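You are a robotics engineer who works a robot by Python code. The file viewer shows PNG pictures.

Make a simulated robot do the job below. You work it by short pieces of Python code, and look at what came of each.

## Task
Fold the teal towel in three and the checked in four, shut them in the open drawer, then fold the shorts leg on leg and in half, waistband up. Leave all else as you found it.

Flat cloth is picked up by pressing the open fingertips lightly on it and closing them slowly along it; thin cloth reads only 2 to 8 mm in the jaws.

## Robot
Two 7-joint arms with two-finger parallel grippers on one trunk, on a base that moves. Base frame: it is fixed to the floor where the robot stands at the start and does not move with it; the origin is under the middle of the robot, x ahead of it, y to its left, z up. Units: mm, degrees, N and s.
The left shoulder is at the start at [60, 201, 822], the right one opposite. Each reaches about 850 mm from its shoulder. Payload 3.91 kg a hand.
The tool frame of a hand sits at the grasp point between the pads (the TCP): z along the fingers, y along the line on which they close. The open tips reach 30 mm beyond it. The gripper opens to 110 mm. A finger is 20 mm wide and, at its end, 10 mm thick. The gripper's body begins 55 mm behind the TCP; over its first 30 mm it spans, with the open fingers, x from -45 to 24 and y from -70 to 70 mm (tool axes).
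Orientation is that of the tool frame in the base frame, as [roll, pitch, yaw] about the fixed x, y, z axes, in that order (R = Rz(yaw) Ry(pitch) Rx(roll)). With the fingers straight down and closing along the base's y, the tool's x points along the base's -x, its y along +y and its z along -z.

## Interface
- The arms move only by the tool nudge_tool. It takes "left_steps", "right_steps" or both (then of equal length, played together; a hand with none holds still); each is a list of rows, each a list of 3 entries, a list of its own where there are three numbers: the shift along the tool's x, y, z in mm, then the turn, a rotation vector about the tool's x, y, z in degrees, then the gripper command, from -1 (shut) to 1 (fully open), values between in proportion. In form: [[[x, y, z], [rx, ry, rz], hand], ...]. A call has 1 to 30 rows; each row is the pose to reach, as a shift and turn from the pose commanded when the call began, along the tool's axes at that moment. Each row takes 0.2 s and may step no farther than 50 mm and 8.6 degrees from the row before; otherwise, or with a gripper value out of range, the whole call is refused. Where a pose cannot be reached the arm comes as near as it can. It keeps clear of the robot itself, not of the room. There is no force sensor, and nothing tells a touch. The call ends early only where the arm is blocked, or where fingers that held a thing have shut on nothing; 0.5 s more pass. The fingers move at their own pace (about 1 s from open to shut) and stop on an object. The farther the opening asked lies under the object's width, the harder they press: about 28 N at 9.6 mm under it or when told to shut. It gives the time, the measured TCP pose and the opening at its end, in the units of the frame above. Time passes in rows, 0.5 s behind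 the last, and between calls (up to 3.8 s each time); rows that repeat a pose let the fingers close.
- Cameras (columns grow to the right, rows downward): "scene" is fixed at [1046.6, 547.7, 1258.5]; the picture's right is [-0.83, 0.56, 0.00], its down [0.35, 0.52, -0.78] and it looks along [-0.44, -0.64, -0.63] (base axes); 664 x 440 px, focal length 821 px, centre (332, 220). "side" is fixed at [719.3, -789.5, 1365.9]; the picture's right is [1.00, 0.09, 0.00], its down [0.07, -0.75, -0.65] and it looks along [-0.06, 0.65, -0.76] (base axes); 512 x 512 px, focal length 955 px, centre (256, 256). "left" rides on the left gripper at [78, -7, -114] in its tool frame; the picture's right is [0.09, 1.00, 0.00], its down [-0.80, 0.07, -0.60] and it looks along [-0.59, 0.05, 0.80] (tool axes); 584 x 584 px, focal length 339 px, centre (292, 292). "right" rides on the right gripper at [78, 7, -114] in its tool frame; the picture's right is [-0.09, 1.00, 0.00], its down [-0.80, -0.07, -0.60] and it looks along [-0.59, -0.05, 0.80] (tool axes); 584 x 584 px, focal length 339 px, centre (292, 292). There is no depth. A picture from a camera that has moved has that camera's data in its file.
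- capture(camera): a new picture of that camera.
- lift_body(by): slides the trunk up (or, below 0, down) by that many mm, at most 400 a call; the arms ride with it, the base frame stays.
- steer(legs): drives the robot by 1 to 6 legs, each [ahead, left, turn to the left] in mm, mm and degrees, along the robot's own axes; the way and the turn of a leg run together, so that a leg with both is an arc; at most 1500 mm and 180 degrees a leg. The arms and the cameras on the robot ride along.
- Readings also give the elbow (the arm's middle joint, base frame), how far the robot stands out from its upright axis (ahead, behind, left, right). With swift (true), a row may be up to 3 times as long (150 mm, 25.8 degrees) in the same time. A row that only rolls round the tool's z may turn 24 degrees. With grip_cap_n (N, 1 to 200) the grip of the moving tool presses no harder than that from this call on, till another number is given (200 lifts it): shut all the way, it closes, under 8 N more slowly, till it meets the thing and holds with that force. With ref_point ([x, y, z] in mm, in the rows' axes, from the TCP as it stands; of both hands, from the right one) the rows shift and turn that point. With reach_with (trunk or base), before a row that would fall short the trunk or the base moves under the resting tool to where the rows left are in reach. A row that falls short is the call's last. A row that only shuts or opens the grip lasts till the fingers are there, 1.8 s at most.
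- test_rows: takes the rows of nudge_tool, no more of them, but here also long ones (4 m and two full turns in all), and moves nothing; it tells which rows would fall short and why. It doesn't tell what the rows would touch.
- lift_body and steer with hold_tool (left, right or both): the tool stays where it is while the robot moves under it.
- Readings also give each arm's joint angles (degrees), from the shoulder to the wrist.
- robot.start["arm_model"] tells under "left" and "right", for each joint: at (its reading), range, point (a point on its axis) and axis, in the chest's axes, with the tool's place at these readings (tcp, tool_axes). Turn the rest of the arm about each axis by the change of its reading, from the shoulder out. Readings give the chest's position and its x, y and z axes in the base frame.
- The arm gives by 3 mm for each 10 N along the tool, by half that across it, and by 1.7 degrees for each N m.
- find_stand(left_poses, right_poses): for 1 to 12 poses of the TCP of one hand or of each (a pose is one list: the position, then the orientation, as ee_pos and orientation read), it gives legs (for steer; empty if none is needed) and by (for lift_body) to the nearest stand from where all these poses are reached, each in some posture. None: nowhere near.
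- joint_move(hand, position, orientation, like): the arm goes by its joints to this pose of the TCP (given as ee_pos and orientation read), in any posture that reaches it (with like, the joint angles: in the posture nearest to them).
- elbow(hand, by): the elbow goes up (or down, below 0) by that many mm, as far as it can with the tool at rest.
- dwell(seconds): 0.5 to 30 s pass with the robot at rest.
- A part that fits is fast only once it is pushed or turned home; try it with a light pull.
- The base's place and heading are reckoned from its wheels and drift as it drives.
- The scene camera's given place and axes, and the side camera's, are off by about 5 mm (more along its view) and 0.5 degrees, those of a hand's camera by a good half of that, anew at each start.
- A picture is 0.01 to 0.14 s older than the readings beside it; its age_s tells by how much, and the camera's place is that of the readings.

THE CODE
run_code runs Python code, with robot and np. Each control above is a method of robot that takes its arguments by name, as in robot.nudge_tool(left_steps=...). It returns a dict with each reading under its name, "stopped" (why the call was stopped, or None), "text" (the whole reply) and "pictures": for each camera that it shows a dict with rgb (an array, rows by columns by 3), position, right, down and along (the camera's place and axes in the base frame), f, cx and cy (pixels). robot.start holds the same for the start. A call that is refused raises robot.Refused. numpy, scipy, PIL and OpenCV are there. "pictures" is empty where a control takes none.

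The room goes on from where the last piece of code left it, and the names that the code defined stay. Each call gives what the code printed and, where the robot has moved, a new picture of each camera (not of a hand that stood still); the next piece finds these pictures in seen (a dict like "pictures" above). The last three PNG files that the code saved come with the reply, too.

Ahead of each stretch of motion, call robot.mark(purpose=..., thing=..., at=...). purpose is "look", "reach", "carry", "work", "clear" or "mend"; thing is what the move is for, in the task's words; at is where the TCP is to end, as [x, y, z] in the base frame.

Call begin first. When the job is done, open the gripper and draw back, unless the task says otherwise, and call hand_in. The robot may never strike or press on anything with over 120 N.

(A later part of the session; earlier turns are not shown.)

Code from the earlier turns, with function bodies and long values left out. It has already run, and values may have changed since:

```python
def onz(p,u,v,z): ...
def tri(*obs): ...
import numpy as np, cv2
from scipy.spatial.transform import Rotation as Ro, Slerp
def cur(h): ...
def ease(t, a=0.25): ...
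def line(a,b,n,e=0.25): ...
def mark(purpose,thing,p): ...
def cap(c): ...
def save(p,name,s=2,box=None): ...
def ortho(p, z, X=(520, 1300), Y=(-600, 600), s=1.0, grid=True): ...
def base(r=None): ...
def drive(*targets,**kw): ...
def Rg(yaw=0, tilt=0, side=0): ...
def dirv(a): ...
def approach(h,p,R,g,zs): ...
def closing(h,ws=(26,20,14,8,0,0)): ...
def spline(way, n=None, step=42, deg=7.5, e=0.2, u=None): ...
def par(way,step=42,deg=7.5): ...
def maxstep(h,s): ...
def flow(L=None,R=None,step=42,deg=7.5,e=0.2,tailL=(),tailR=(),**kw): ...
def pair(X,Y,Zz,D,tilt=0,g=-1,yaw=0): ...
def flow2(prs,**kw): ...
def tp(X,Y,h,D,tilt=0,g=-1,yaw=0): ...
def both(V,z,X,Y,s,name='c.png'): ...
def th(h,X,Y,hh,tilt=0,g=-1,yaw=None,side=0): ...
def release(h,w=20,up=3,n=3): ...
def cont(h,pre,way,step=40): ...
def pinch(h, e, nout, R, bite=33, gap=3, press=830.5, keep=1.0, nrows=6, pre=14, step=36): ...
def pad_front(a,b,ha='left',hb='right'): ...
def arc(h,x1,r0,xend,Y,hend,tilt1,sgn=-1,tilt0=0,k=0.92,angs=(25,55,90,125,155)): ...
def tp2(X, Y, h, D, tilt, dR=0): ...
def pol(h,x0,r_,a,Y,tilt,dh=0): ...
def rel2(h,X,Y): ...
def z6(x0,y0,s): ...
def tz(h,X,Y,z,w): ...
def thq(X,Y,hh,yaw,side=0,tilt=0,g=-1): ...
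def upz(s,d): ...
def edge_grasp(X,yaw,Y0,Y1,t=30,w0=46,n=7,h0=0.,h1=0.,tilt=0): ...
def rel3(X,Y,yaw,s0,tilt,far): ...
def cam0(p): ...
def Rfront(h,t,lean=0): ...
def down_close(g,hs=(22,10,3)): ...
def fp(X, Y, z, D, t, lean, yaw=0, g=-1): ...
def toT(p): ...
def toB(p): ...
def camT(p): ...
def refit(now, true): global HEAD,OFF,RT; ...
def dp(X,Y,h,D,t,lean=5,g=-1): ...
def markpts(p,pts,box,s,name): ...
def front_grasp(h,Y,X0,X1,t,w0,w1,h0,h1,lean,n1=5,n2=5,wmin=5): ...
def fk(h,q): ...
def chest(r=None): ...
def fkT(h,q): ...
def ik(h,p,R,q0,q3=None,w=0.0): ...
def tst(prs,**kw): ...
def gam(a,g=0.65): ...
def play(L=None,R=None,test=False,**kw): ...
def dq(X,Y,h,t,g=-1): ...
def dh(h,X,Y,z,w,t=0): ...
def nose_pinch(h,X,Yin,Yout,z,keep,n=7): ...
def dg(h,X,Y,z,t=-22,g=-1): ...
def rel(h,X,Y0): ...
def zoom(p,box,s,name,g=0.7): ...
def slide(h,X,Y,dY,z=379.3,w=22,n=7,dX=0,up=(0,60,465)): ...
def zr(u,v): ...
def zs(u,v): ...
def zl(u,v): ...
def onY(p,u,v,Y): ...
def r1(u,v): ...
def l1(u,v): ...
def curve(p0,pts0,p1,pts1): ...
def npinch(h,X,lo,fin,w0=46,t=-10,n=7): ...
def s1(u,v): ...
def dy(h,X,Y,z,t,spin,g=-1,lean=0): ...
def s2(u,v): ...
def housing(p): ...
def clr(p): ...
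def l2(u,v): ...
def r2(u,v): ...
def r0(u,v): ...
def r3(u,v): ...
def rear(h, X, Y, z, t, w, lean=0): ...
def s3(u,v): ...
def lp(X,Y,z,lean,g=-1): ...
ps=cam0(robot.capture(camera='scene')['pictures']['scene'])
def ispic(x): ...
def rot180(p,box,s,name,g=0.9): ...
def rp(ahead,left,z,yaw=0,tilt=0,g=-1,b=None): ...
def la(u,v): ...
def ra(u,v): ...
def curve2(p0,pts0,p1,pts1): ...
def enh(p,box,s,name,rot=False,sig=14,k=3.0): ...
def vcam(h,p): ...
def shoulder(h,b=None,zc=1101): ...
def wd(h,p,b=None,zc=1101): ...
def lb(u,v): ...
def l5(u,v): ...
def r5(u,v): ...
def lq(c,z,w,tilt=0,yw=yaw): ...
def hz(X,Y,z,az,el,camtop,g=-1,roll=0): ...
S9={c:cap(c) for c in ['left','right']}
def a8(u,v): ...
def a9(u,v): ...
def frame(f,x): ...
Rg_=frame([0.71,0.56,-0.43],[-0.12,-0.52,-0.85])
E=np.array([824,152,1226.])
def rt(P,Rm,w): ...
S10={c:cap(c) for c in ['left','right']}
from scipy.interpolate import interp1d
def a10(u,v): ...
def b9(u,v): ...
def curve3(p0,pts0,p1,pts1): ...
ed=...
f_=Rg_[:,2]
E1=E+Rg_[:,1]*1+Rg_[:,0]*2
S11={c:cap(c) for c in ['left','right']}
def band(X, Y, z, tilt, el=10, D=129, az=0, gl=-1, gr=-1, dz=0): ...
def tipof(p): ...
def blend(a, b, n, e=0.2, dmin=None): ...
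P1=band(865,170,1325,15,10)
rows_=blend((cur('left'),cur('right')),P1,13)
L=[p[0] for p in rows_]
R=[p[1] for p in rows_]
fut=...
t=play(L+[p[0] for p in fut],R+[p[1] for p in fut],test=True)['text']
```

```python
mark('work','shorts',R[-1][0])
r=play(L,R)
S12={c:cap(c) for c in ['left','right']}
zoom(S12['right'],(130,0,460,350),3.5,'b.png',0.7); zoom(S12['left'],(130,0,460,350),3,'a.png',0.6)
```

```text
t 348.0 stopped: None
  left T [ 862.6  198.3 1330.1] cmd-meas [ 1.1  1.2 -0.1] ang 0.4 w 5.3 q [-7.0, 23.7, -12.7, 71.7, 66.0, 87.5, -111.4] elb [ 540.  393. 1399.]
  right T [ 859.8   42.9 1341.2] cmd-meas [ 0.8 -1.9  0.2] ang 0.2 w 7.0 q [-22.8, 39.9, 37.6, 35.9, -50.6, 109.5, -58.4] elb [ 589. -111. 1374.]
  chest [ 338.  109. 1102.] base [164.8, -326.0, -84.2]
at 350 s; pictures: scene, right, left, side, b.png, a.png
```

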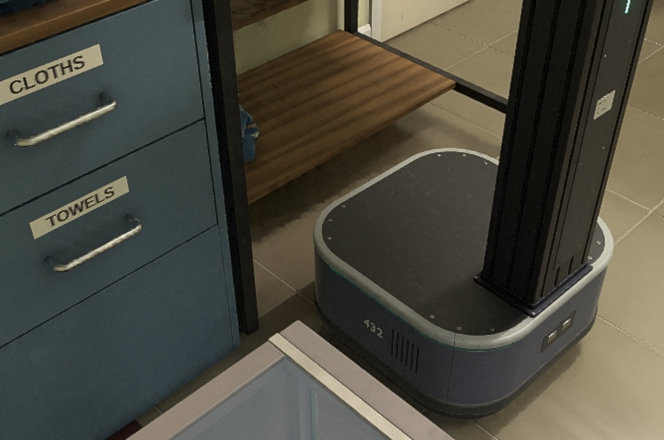

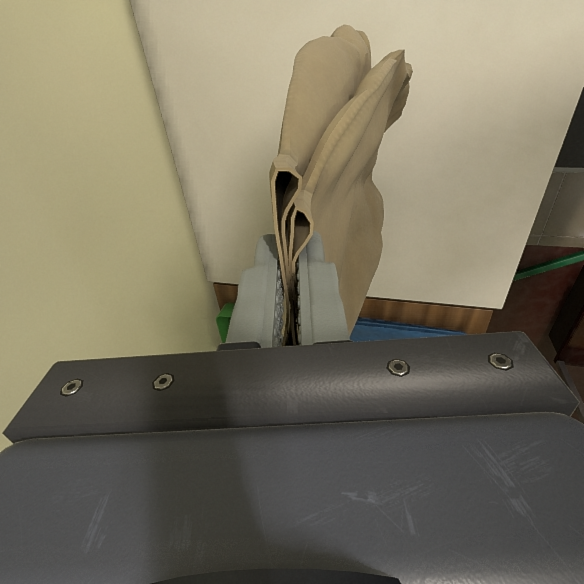

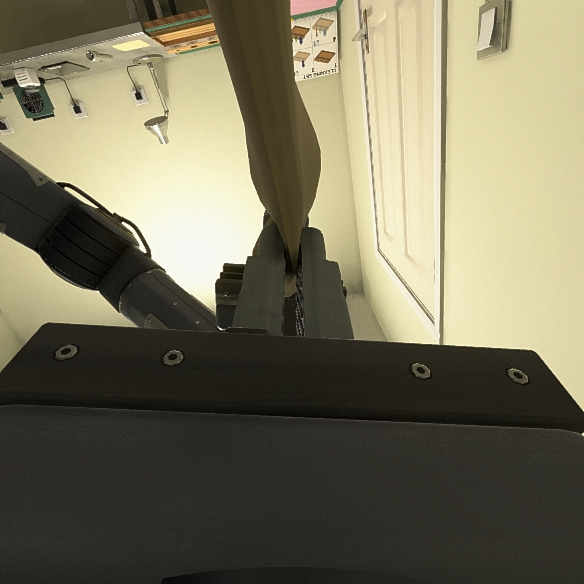

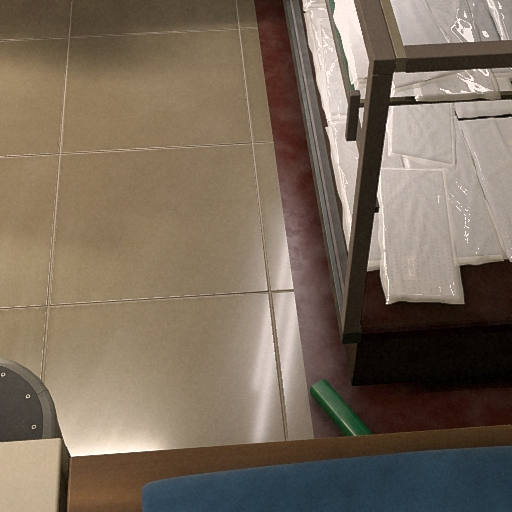

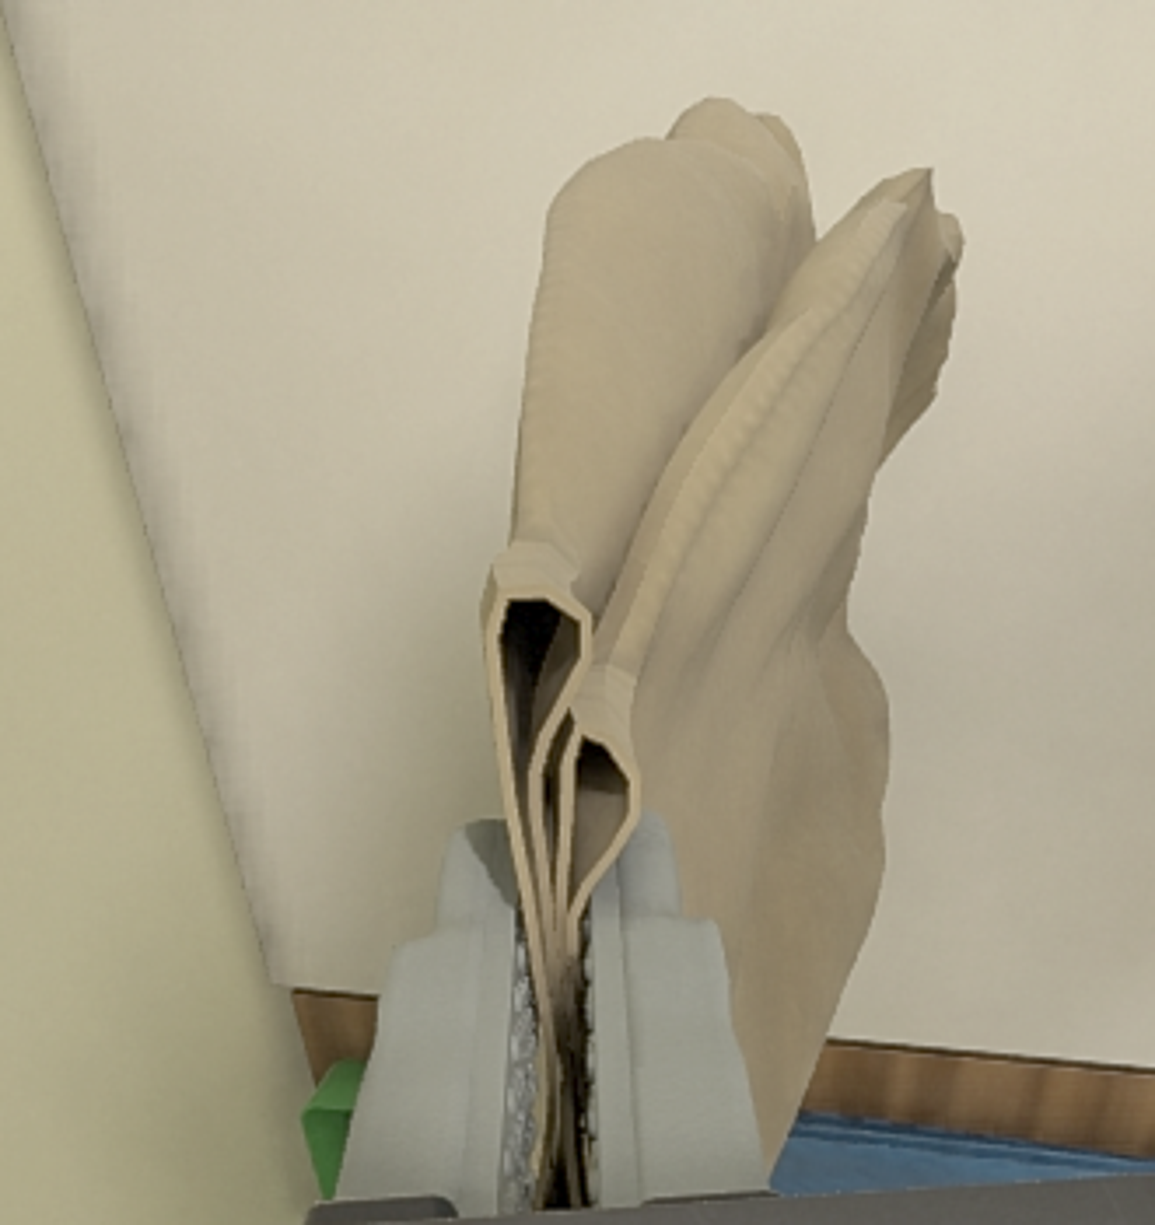

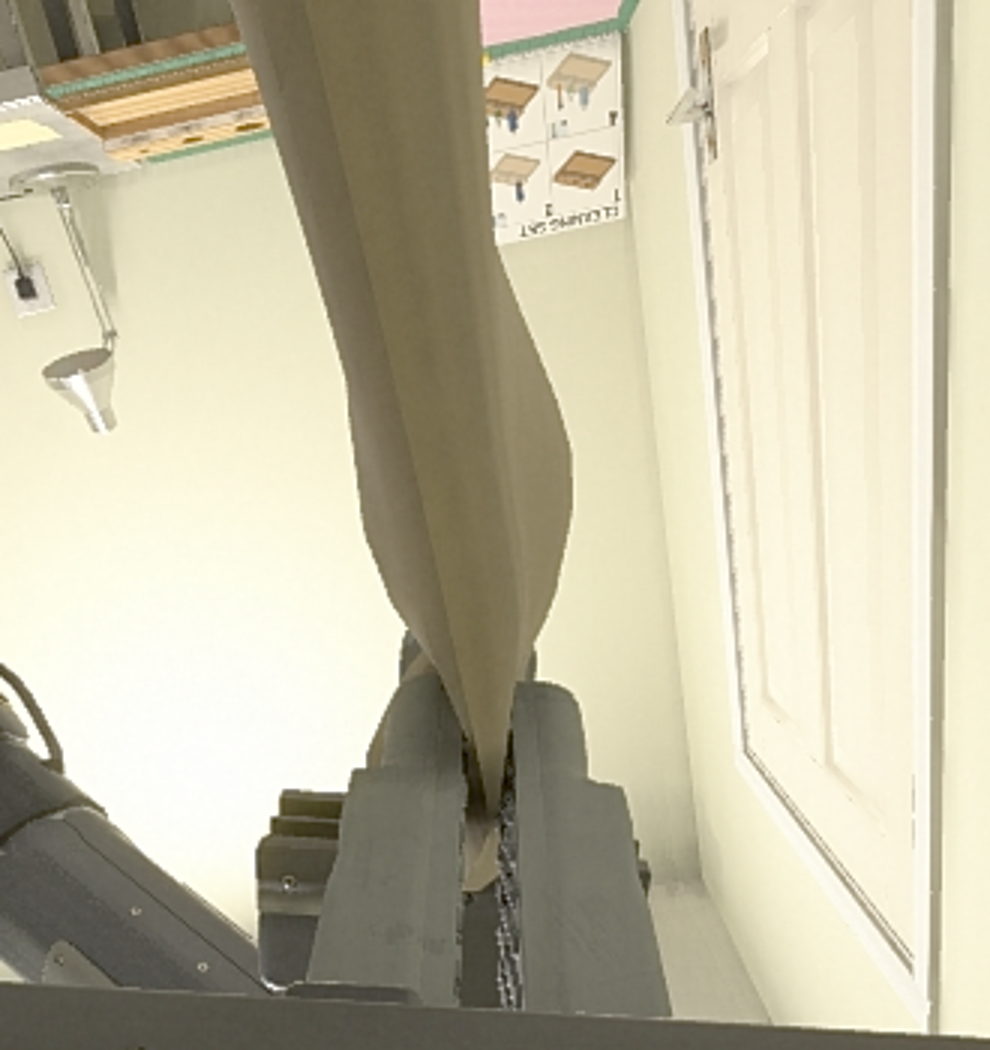

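```python
prs=[band(890,170,1290,18,10),band(885,170,1255,18,10),band(850,170,1222,16,11),band(800,170,1180,14,12)]
t=tst(prs); print(t); assert t.startswith('every')
mark('work','shorts',prs[-1][1][0])
r=flow2(prs,step=26)
S13={c:cap(c) for c in ['left','right']}
zoom(S13['right'],(100,0,500,350),3.2,'b.png',0.7)
```

```text
every row is in reach
rows 10
t 352.5 stopped: None
  left T [ 798.3  197.6 1186.9] cmd-meas [ 0.2  1.8 -0.8] ang 0.6 w 5.3 q [-3.8, 21.0, -15.0, 100.9, 65.4, 80.5, -137.3] elb [ 527.  404. 1401.]
  right T [ 795.3   41.9 1196. ] cmd-meas [ 0.6 -0.9  0.5] ang 0.3 w 7.0 q [-5.4, 26.2, 41.7, 84.9, -41.6, 81.5, -41.2] elb [ 535. -191. 1391.]
  chest [ 338.  109. 1101.] base [164.8, -326.1, -84.2]
at 354 s; pictures: scene, right, left, side, b.png
```

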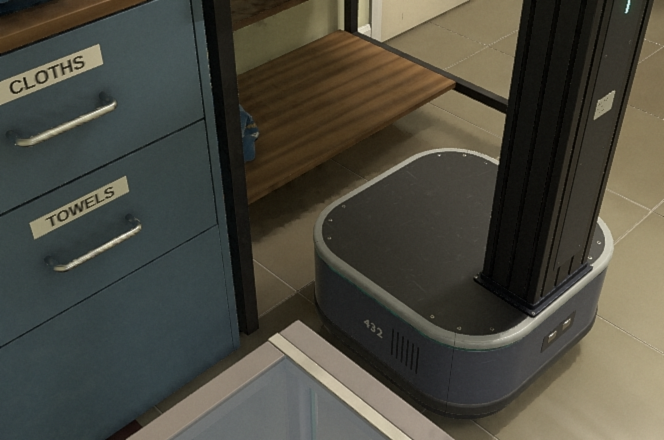

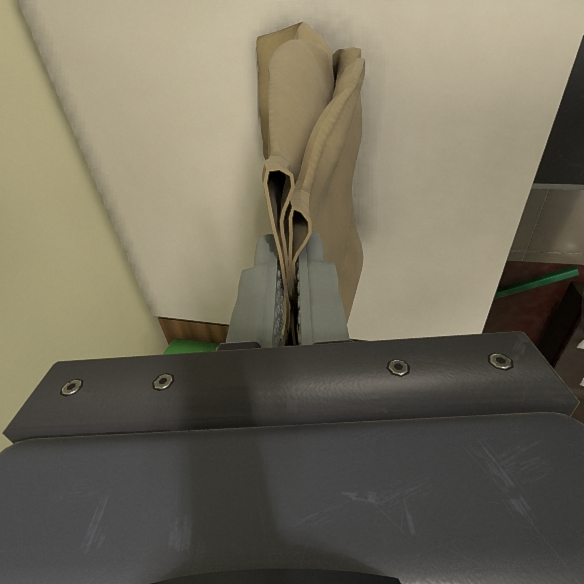

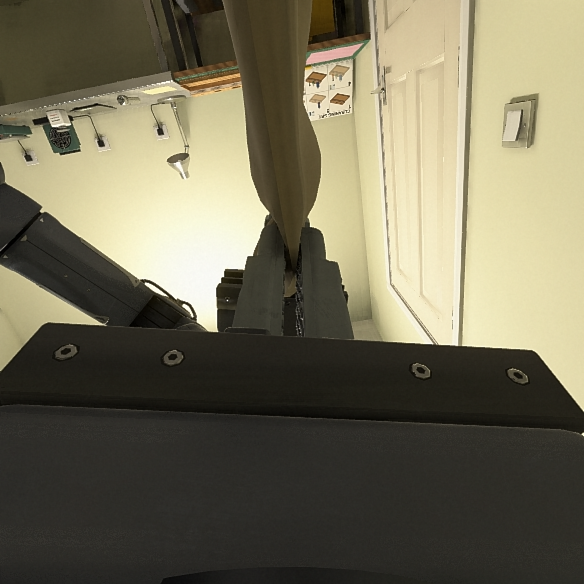

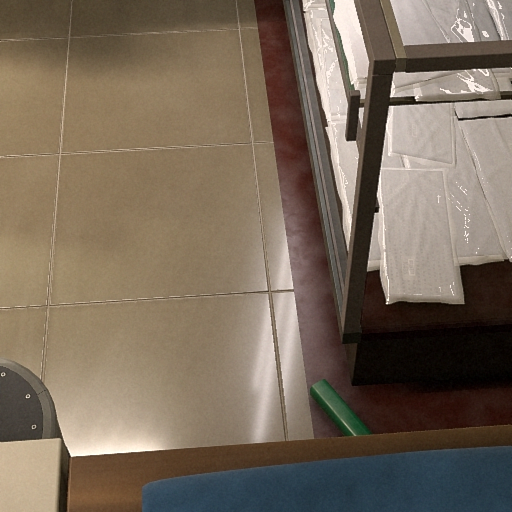

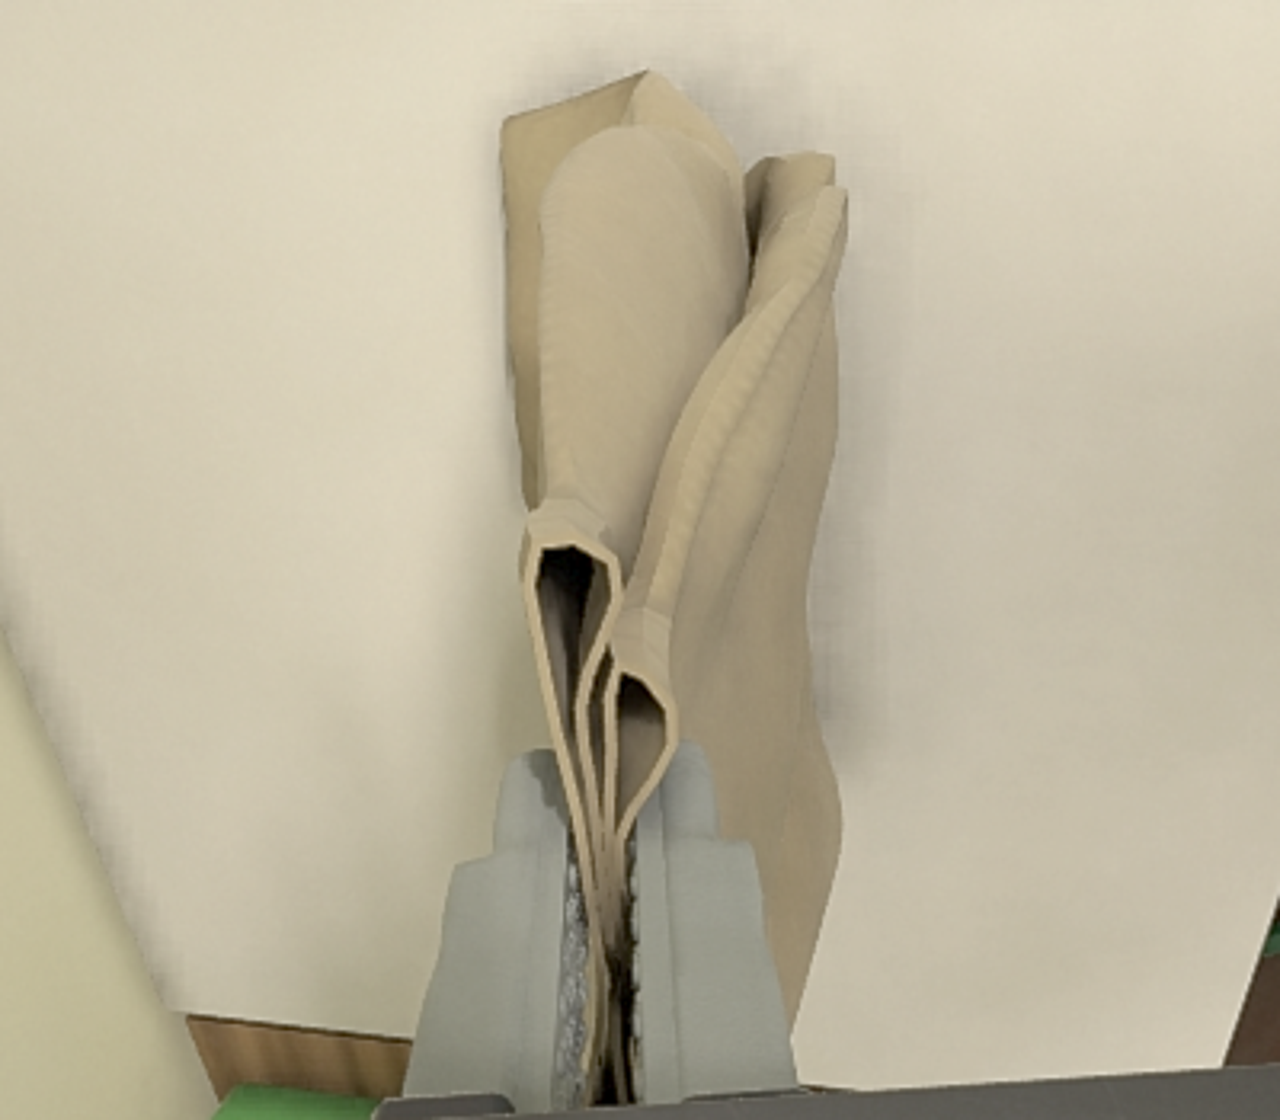

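```python
import inspect
print(cur('left')); print(cur('right'))
pl=cap('left'); pr=cap('right')
```

```text
(array([ 798.5,  199.3, 1186.1]), array([[ 0.2,  1. ,  0.1],
       [ 0.2, -0. , -1. ],
       [-0.9,  0.2, -0.2]]), -1.0)
(array([ 795.9,   41. , 1196.5]), array([[-0. , -1. ,  0.2],
       [-1. ,  0. ,  0. ],
       [-0. , -0.2, -1. ]]), -1.0)
at 354 s; pictures: none, as the robot has not moved
```

```python
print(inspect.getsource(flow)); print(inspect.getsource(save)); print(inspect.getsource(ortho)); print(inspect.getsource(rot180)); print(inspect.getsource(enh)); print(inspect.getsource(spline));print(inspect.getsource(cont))
save(pl['rgb'],'l.png',1.5); save(pr['rgb'],'r.png',1.5)
ps=cap('scene'); save(ps['rgb'],'s.png',1.5)
```

```text
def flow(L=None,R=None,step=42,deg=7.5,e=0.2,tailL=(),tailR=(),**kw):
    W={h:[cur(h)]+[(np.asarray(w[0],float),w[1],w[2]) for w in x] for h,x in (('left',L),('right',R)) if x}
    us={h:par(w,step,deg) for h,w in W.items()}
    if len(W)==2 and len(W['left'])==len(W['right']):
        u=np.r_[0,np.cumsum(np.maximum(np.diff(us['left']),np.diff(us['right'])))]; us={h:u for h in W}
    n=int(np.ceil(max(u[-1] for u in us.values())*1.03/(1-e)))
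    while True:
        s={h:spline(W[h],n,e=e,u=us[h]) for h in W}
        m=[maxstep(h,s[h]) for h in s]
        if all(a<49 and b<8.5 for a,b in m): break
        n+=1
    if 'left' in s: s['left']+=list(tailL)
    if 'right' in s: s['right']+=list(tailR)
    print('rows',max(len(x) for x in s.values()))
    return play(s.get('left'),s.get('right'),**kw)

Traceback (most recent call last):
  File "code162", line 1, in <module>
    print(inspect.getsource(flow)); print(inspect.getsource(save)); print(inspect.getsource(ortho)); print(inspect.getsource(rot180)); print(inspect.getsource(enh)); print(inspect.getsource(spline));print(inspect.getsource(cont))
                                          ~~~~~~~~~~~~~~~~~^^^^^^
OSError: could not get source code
at 354 s; pictures: none, as the robot has not moved
```

```python
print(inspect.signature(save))
from PIL import Image
def sv(a,name,s=1.5):
    im=Image.fromarray(np.asarray(a).astype(np.uint8)); im=im.resize((int(im.width*s),int(im.height*s)),Image.LANCZOS); im.save(name)
sv(pl['rgb'],'l.png'); sv(pr['rgb'],'r.png')
ps=cap('scene'); sv(ps['rgb'],'s.png')
```

```text
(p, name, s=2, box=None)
at 354 s; pictures: l.png, r.png, s.png
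```

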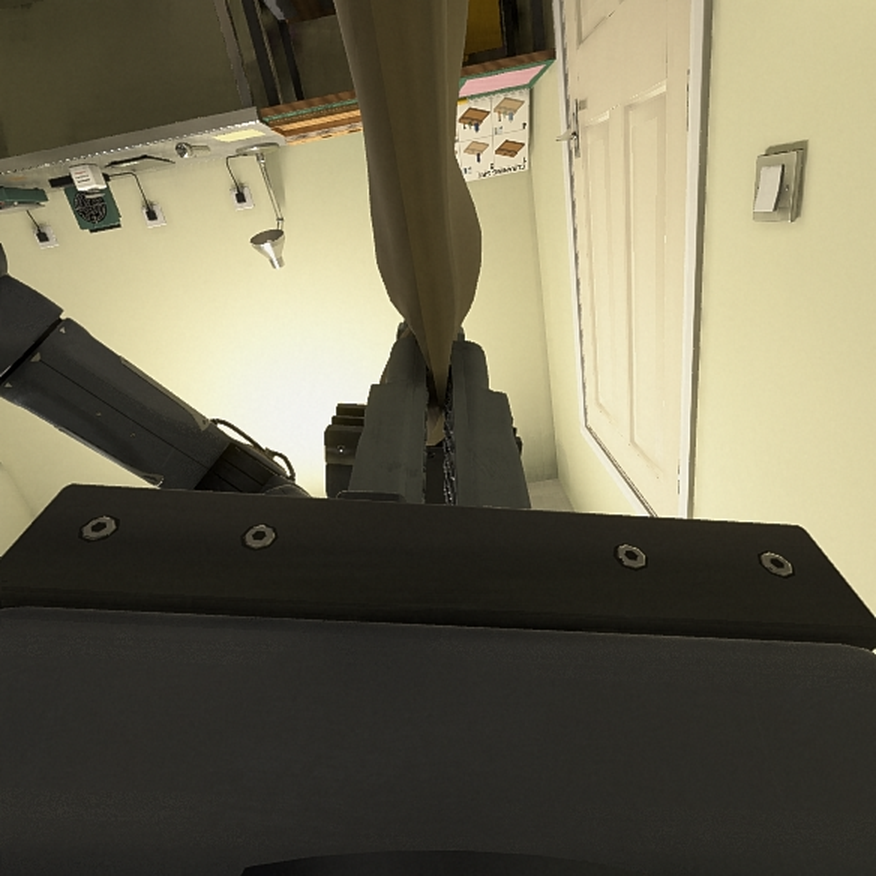

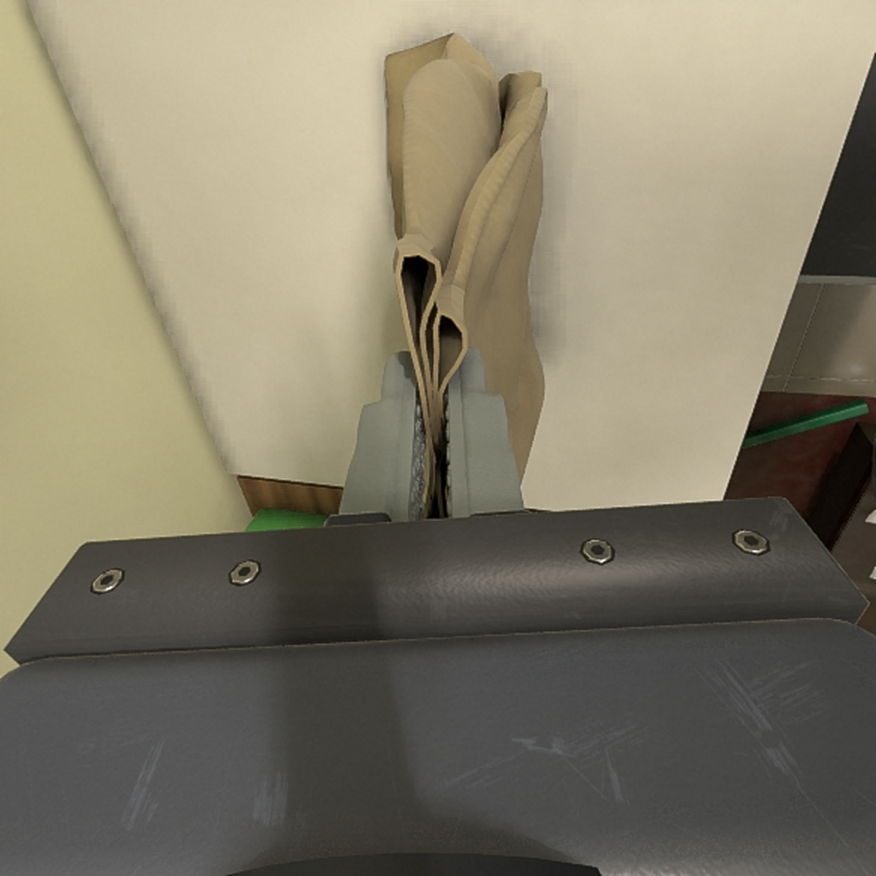

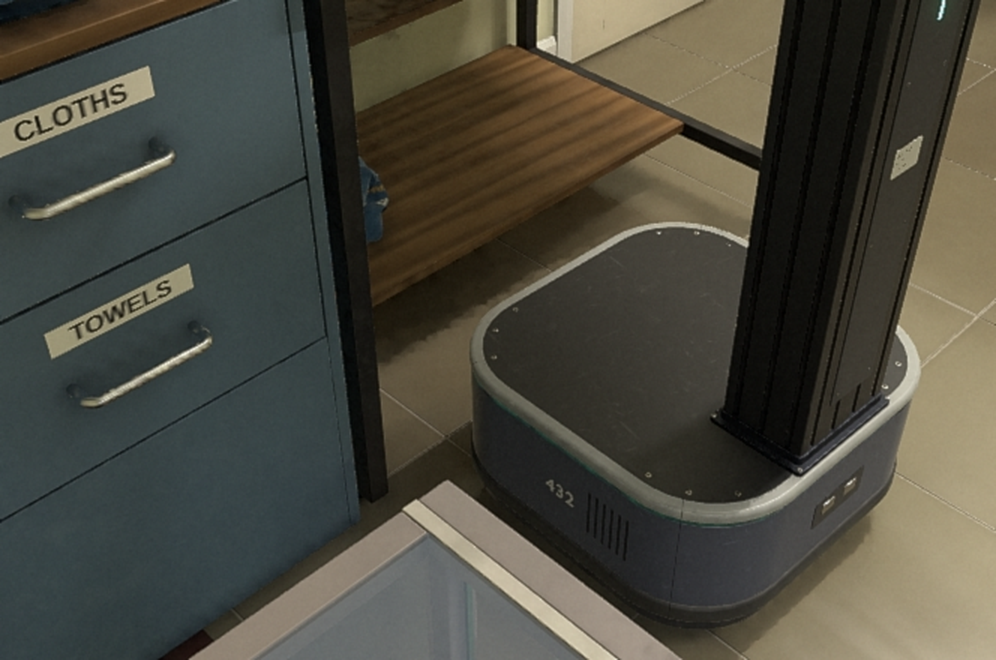

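```python
W=[band(725,170,1125,14,14)]
print(tst(W))
assert 'short' not in tst(W).lower() or 'none' in tst(W).lower() or 'no row' in tst(W).lower()
mark('work','shorts',W[-1][1][0])
r=flow2(W,step=26)
print(r['text'][:600])
pr=cap('right'); pl=cap('left')
sv(pr['rgb'][0:360,120:480],'r.png',2.5); sv(pl['rgb'][0:360,120:480],'l.png',2.)
```

```text
every row is in reach
rows 5
t 355.2 stopped: None
  left T [ 723.6  197.8 1132.4] cmd-meas [-0.4  1.3 -0.4] ang 0.7 w 5.3 q [-1.5, 15.9, -15.9, 119.0, 64.0, 75.4, -150.3] elb [ 499.  413. 1408.]
  right T [ 721.    42.2 1141.3] cmd-meas [-0.1 -1.2  0.2] ang 0.4 w 7.0 q [-3.2, 17.6, 42.8, 105.8, -38.5, 69.7, -33.2] elb [ 488. -203. 1406.]
  chest [ 338.  109. 1101.] base [164.8, -326.1, -84.2]
time: 355.2
left_ee_pos: [304.9, -697.7, 1132.4]
left_orientation: [132.6, 70.6, -38.0]
left_width: 5.3
left_joint angles: [-1.5, 15.9, -15.9, 119.0, 64.0, 75.4, -150.3]
left_elbow: [487.0, -445.0, 1408.0]
right_ee_pos: [150.5, -716.8, 1141.3]
right_orientation: [-165.7, -0.1, -171.8]
right_width: 7.0
right_joint angles: [-3.2, 17.6, 42.8, 105.8, -38.5, 69.7, -33.2]
right_elbow: [-125.0, -520.0, 1406.0]
left joints allow a turn about the tool's z of: [20.0, -320.0]
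right joints allow a turn about the tool's z of: [210.0, -160.0]
trunk travel left (down, up): [-546.0, 44.0]
robot x, y, heading:
at 356 s; pictures: scene, right, left, side, r.png, l.png
```

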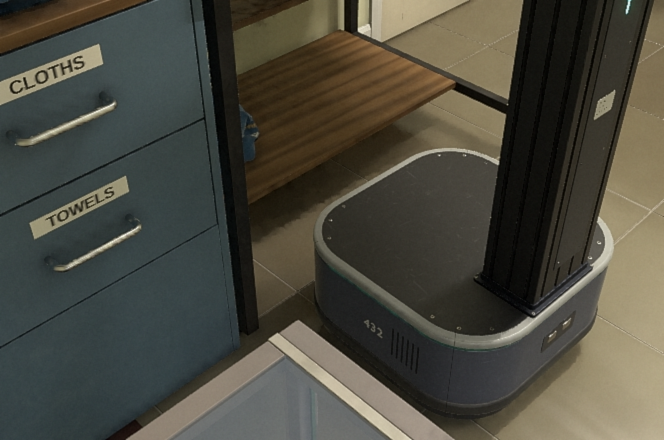

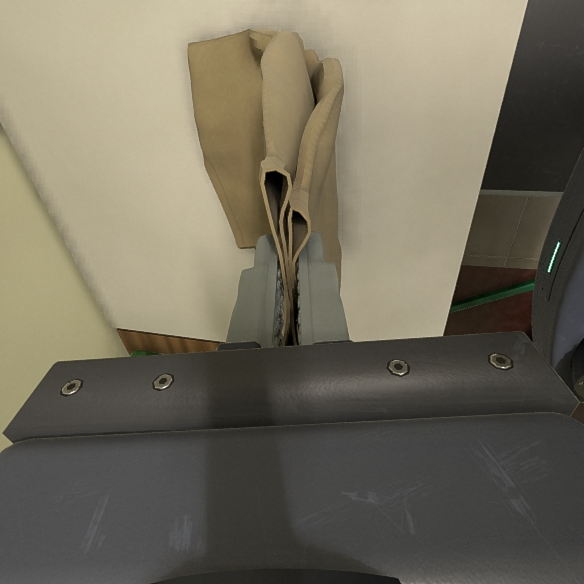

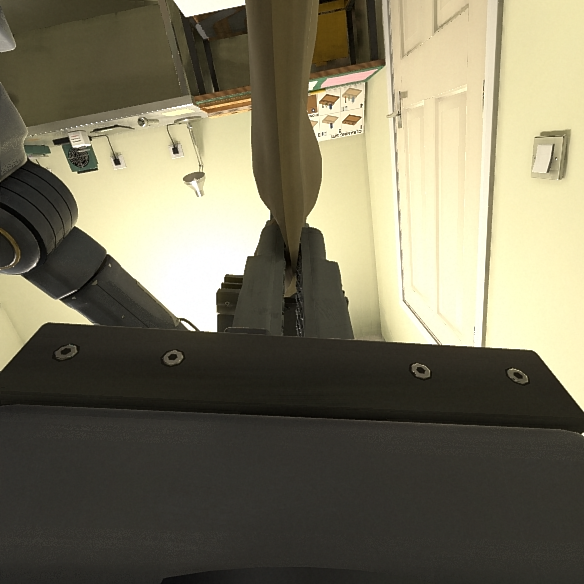

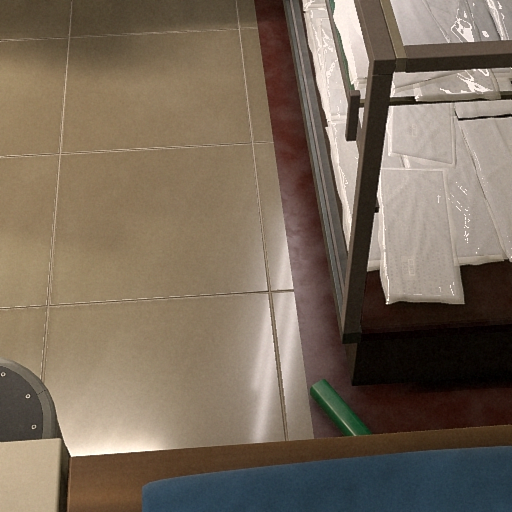

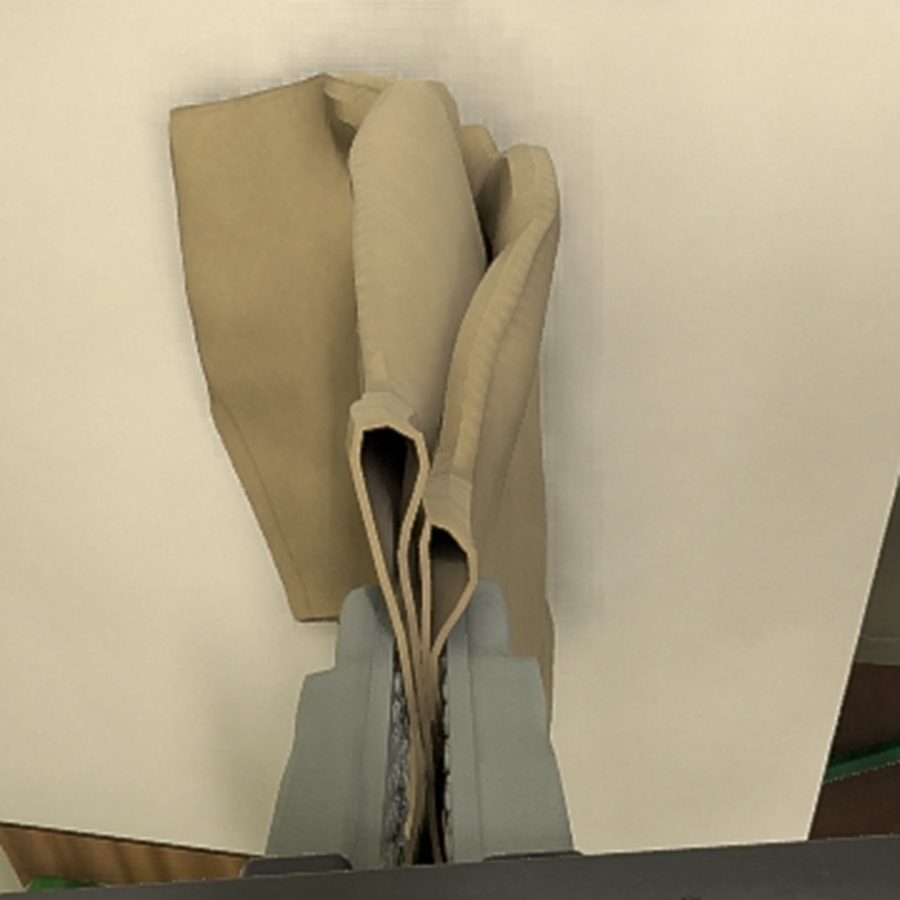

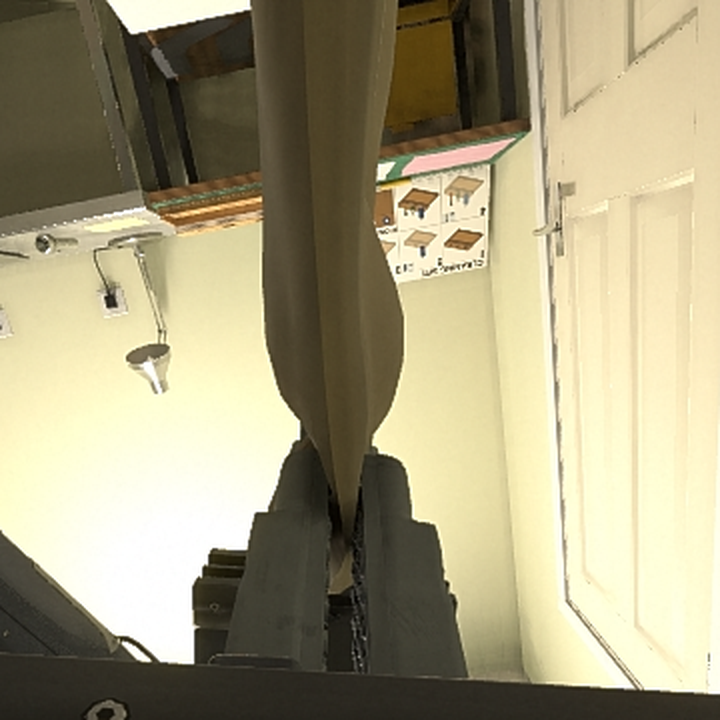

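```python
for uv in [(188,44),(204,160),(238,248),(250,30),(312,52),(340,62),(338,240)]:
    print(uv, onz(pr,*uv,808).round())
a=pr['rgb'][10:130,170:370].astype(float); a=np.clip((a-40)*1.5,0,255)
sv(a,'r.png',5)
print(pr['position'])
```

```text
(188, 44) [923. -44. 808.]
(204, 160) [937.  86. 808.]
(238, 248) [912. 225. 808.]
(250, 30) [845. -50. 808.]
(312, 52) [777. -25. 808.]
(340, 62) [747. -14. 808.]
(338, 240) [750. 202. 808.]
[ 685.8  -36.2 1250.8]
at 356 s; pictures: r.png
```

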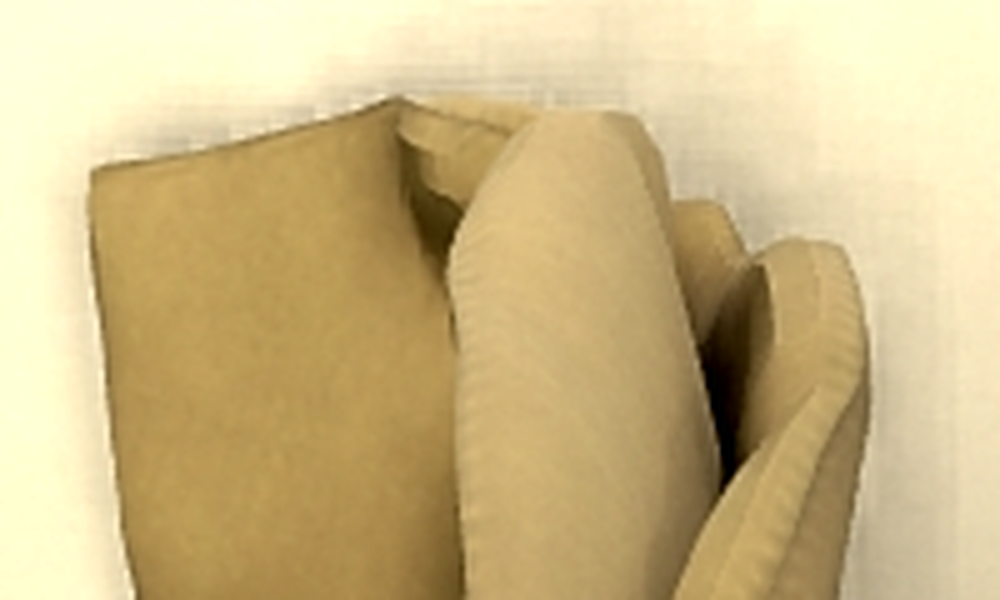

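```python
W=[band(685,170,1085,10,17),band(660,170,1040,5,20)]
t=tst(W); print(t)
assert 'every row is in reach' in t
r=flow2(W,step=26)
pr=cap('right'); pl=cap('left')
sv(pr['rgb'][0:360,60:420],'r.png',2.5); sv(pl['rgb'][0:360,120:480],'l.png',2.)
```

```text
every row is in reach
rows 6
t 357.8 stopped: None
  left T [ 658.6  197.2 1051.3] cmd-meas [ 0.5  1.  -1.1] ang 0.6 w 5.3 q [-0.9, 19.4, -21.2, 132.6, 62.1, 67.8, -158.7] elb [ 519.  412. 1402.]
  right T [ 659.1   42.7 1057.3] cmd-meas [-0.6 -1.7 -0.4] ang 0.2 w 7.0 q [-1.5, 21.0, 43.2, 119.7, -37.2, 61.6, -25.9] elb [ 507. -204. 1399.]
  chest [ 337.  109. 1102.] base [164.8, -326.1, -84.2]
at 358 s; pictures: scene, right, left, side, r.png, l.png
```

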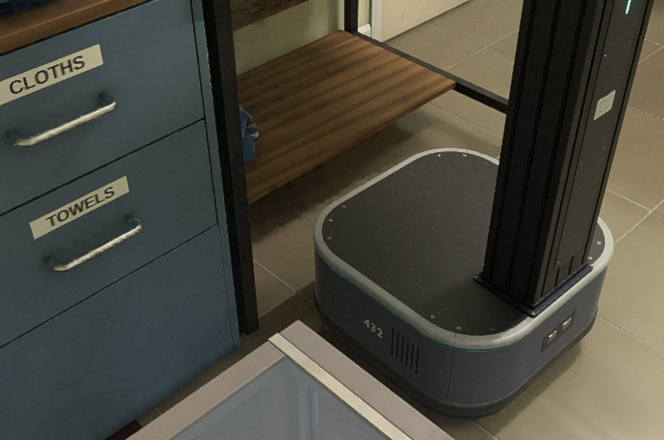

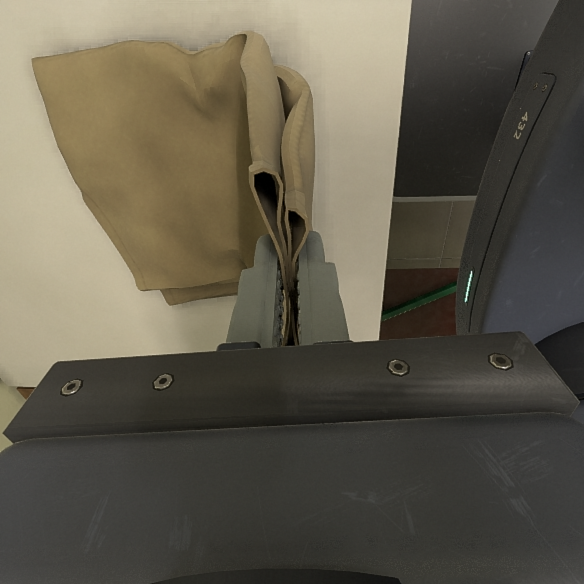

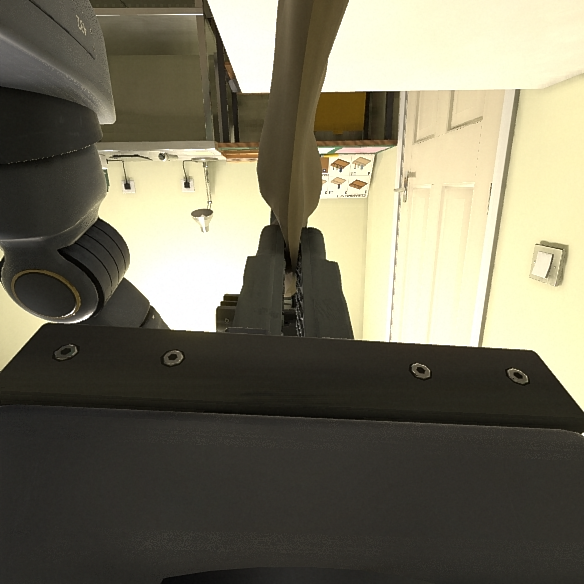

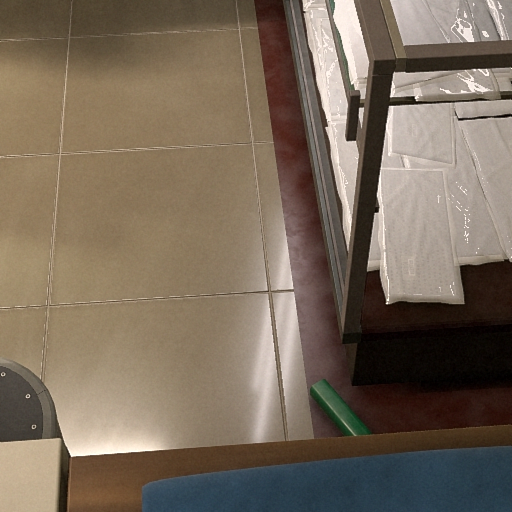

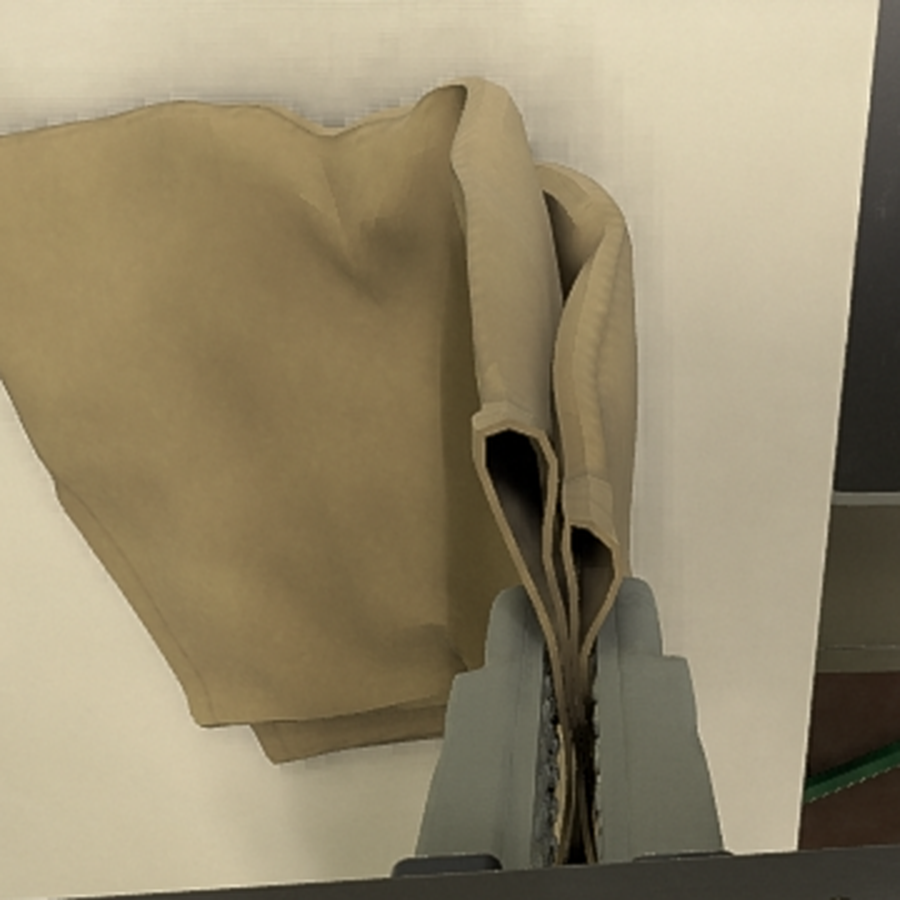

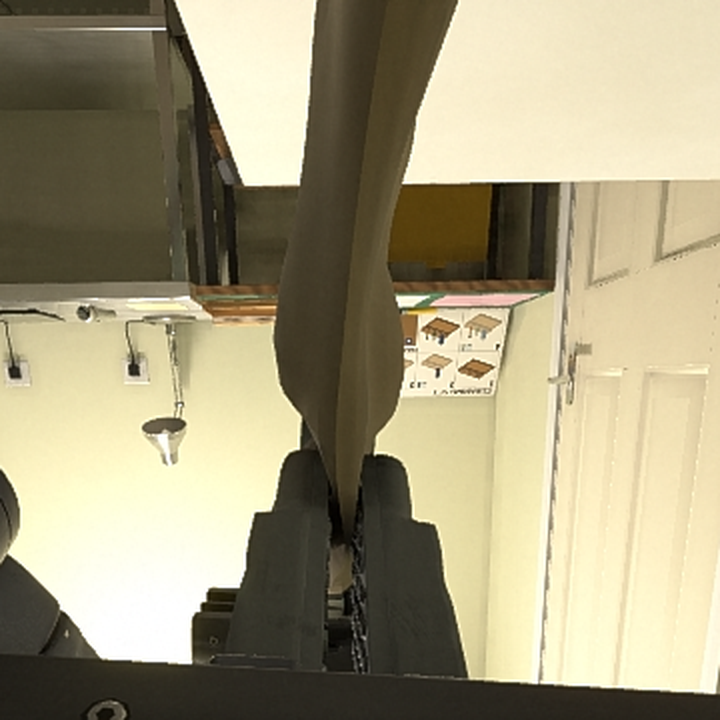

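```python
pts={'hem outer top':(32,58),'hem mid':(83,192),'hem inner top':(139,290),'hem inner low':(169,305),'side1':(135,41),'side2':(192,53),'side3':(245,32),'low side':(285,66),'low2':(311,90),'inner2':(238,278),'inner low2':(238,294),'crease':(237,150)}
for k,uv in pts.items(): print(k, onz(pr,*uv,812).round(), onz(pr,*uv,802).round())
o=ortho(pr,810,(570,1000),(-120,320),2); print(type(o), getattr(o,'shape',None))
sv(o,'o.png',1)
```

```text
hem outer top [916. -44. 812.] [924. -45. 802.]
hem mid [927.  82. 812.] [935.  86. 802.]
hem inner top [911. 223. 812.] [919. 230. 802.]
hem inner low [876. 250. 812.] [882. 258. 802.]
side1 [813. -48. 812.] [818. -48. 802.]
side2 [764. -35. 812.] [767. -35. 802.]
side3 [714. -46. 812.] [716. -46. 802.]
low side [682. -19. 812.] [683. -18. 802.]
low2 [660.   1. 812.] [660.   2. 802.]
inner2 [766. 206. 812.] [770. 213. 802.]
inner low2 [771. 233. 812.] [775. 240. 802.]
crease [738.  49. 812.] [741.  51. 802.]
<class 'numpy.ndarray'> (860, 880, 3)
at 358 s; pictures: o.png
```

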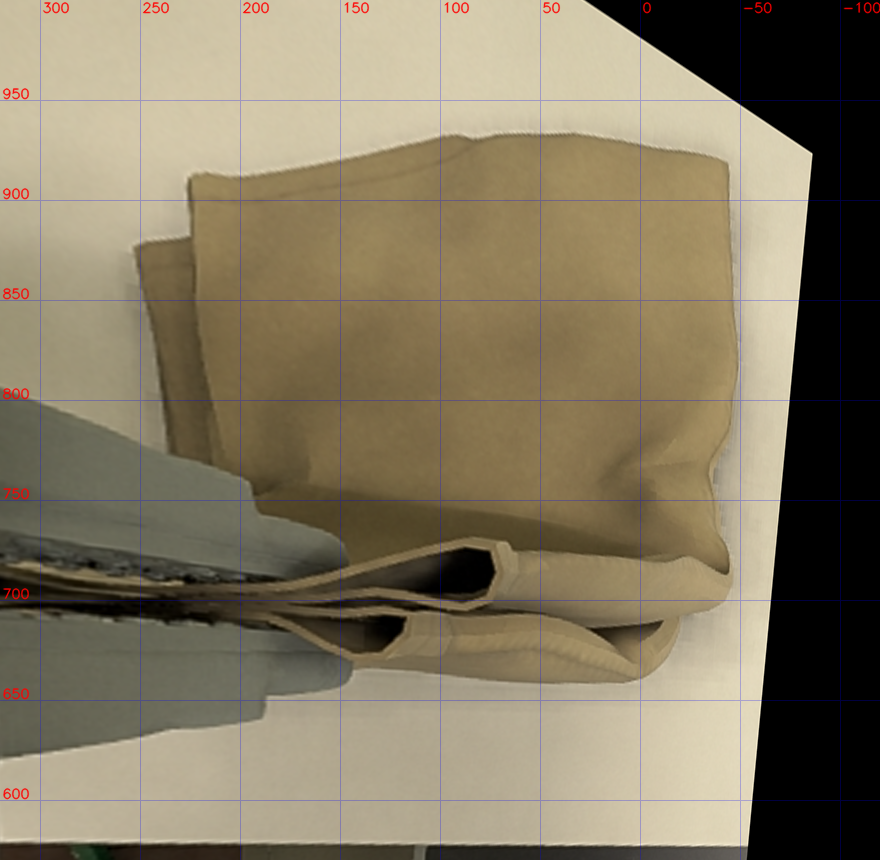

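```python
def hand_pts(p,w=6):
    P=[]
    for x in (-10,10):
        for y in (-(w/2+10),w/2+10): P.append((x,y,30))
        for y in (-(w/2+26),w/2+26): P.append((x,y,-10))
    for x in (-45,24):
        for y in (-64,64): P+= [(x,y,-55),(x,y,-85)]
    for y in (-45,45): P+=[(103,y,-105),(103,y,-145),(60,y,-85)]
    P=np.array(P,float); return p[0]+P@p[1].T
for a in [(672,173,1005,-3,22),(760,180,995,-18,28),(825,186,940,-30,36),(862,190,850,-40,42),(862,190,845,-40,45),(866,190,845,-35,42),(862,190,845,-45,45)]:
    for az in (0,3):
        b=band(*a,az=az); Pl=hand_pts(b[0]);Pr=hand_pts(b[1])
        i=Pl[:,2].argmin()
        print(a,az,'wd',wd('left',b[0]),wd('right',b[1]),'minz',Pl[i].round(),Pr[:,2].min().round(),'rt',tipof(b[1]).round())
W=[band(672,173,1005,-3,22),band(760,180,995,-18,28,az=1),band(825,186,940,-30,36,az=2),band(862,190,848,-38,42,az=3)]
print(tst(W,step=30))
```

```text
(672, 173, 1005, -3, 22) 0 wd 285 348 minz [715. 337. 958.] 991.0 rt [671.  44. 992.]
(672, 173, 1005, -3, 22) 3 wd 274 354 minz [706. 339. 958.] 991.0 rt [678.  44. 992.]
(760, 180, 995, -18, 28) 0 wd 398 474 minz [794. 348. 955.] 979.0 rt [756.  51. 983.]
(760, 180, 995, -18, 28) 3 wd 388 482 minz [785. 349. 955.] 979.0 rt [763.  51. 983.]
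(825, 186, 940, -30, 36) 0 wd 497 568 minz [862. 356. 914.] 922.0 rt [818.  57. 929.]
(825, 186, 940, -30, 36) 3 wd 487 576 minz [853. 357. 914.] 922.0 rt [825.  57. 929.]
(862, 190, 850, -40, 42) 0 wd 577 640 minz [905. 359. 832.] 832.0 rt [854.  61. 840.]
(862, 190, 850, -40, 42) 3 wd 569 648 minz [896. 361. 832.] 832.0 rt [860.  61. 840.]
(862, 190, 845, -40, 45) 0 wd 581 641 minz [867. 197. 831.] 827.0 rt [854.  61. 835.]
(862, 190, 845, -40, 45) 3 wd 573 649 minz [867. 197. 831.] 827.0 rt [860.  61. 835.]
(866, 190, 845, -35, 42) 0 wd 570 628 minz [911. 359. 830.] 827.0 rt [859.  61. 834.]
(866, 190, 845, -35, 42) 3 wd 561 636 minz [902. 361. 830.] 827.0 rt [865.  61. 834.]
(862, 190, 845, -45, 45) 0 wd 594 656 minz [910. 358. 829.] 827.0 rt [853.  61. 836.]
(862, 190, 845, -45, 45) 3 wd 586 665 minz [901. 361. 829.] 827.0 rt [860.  61. 836.]
every row is in reach
at 358 s; pictures: scene, side
```

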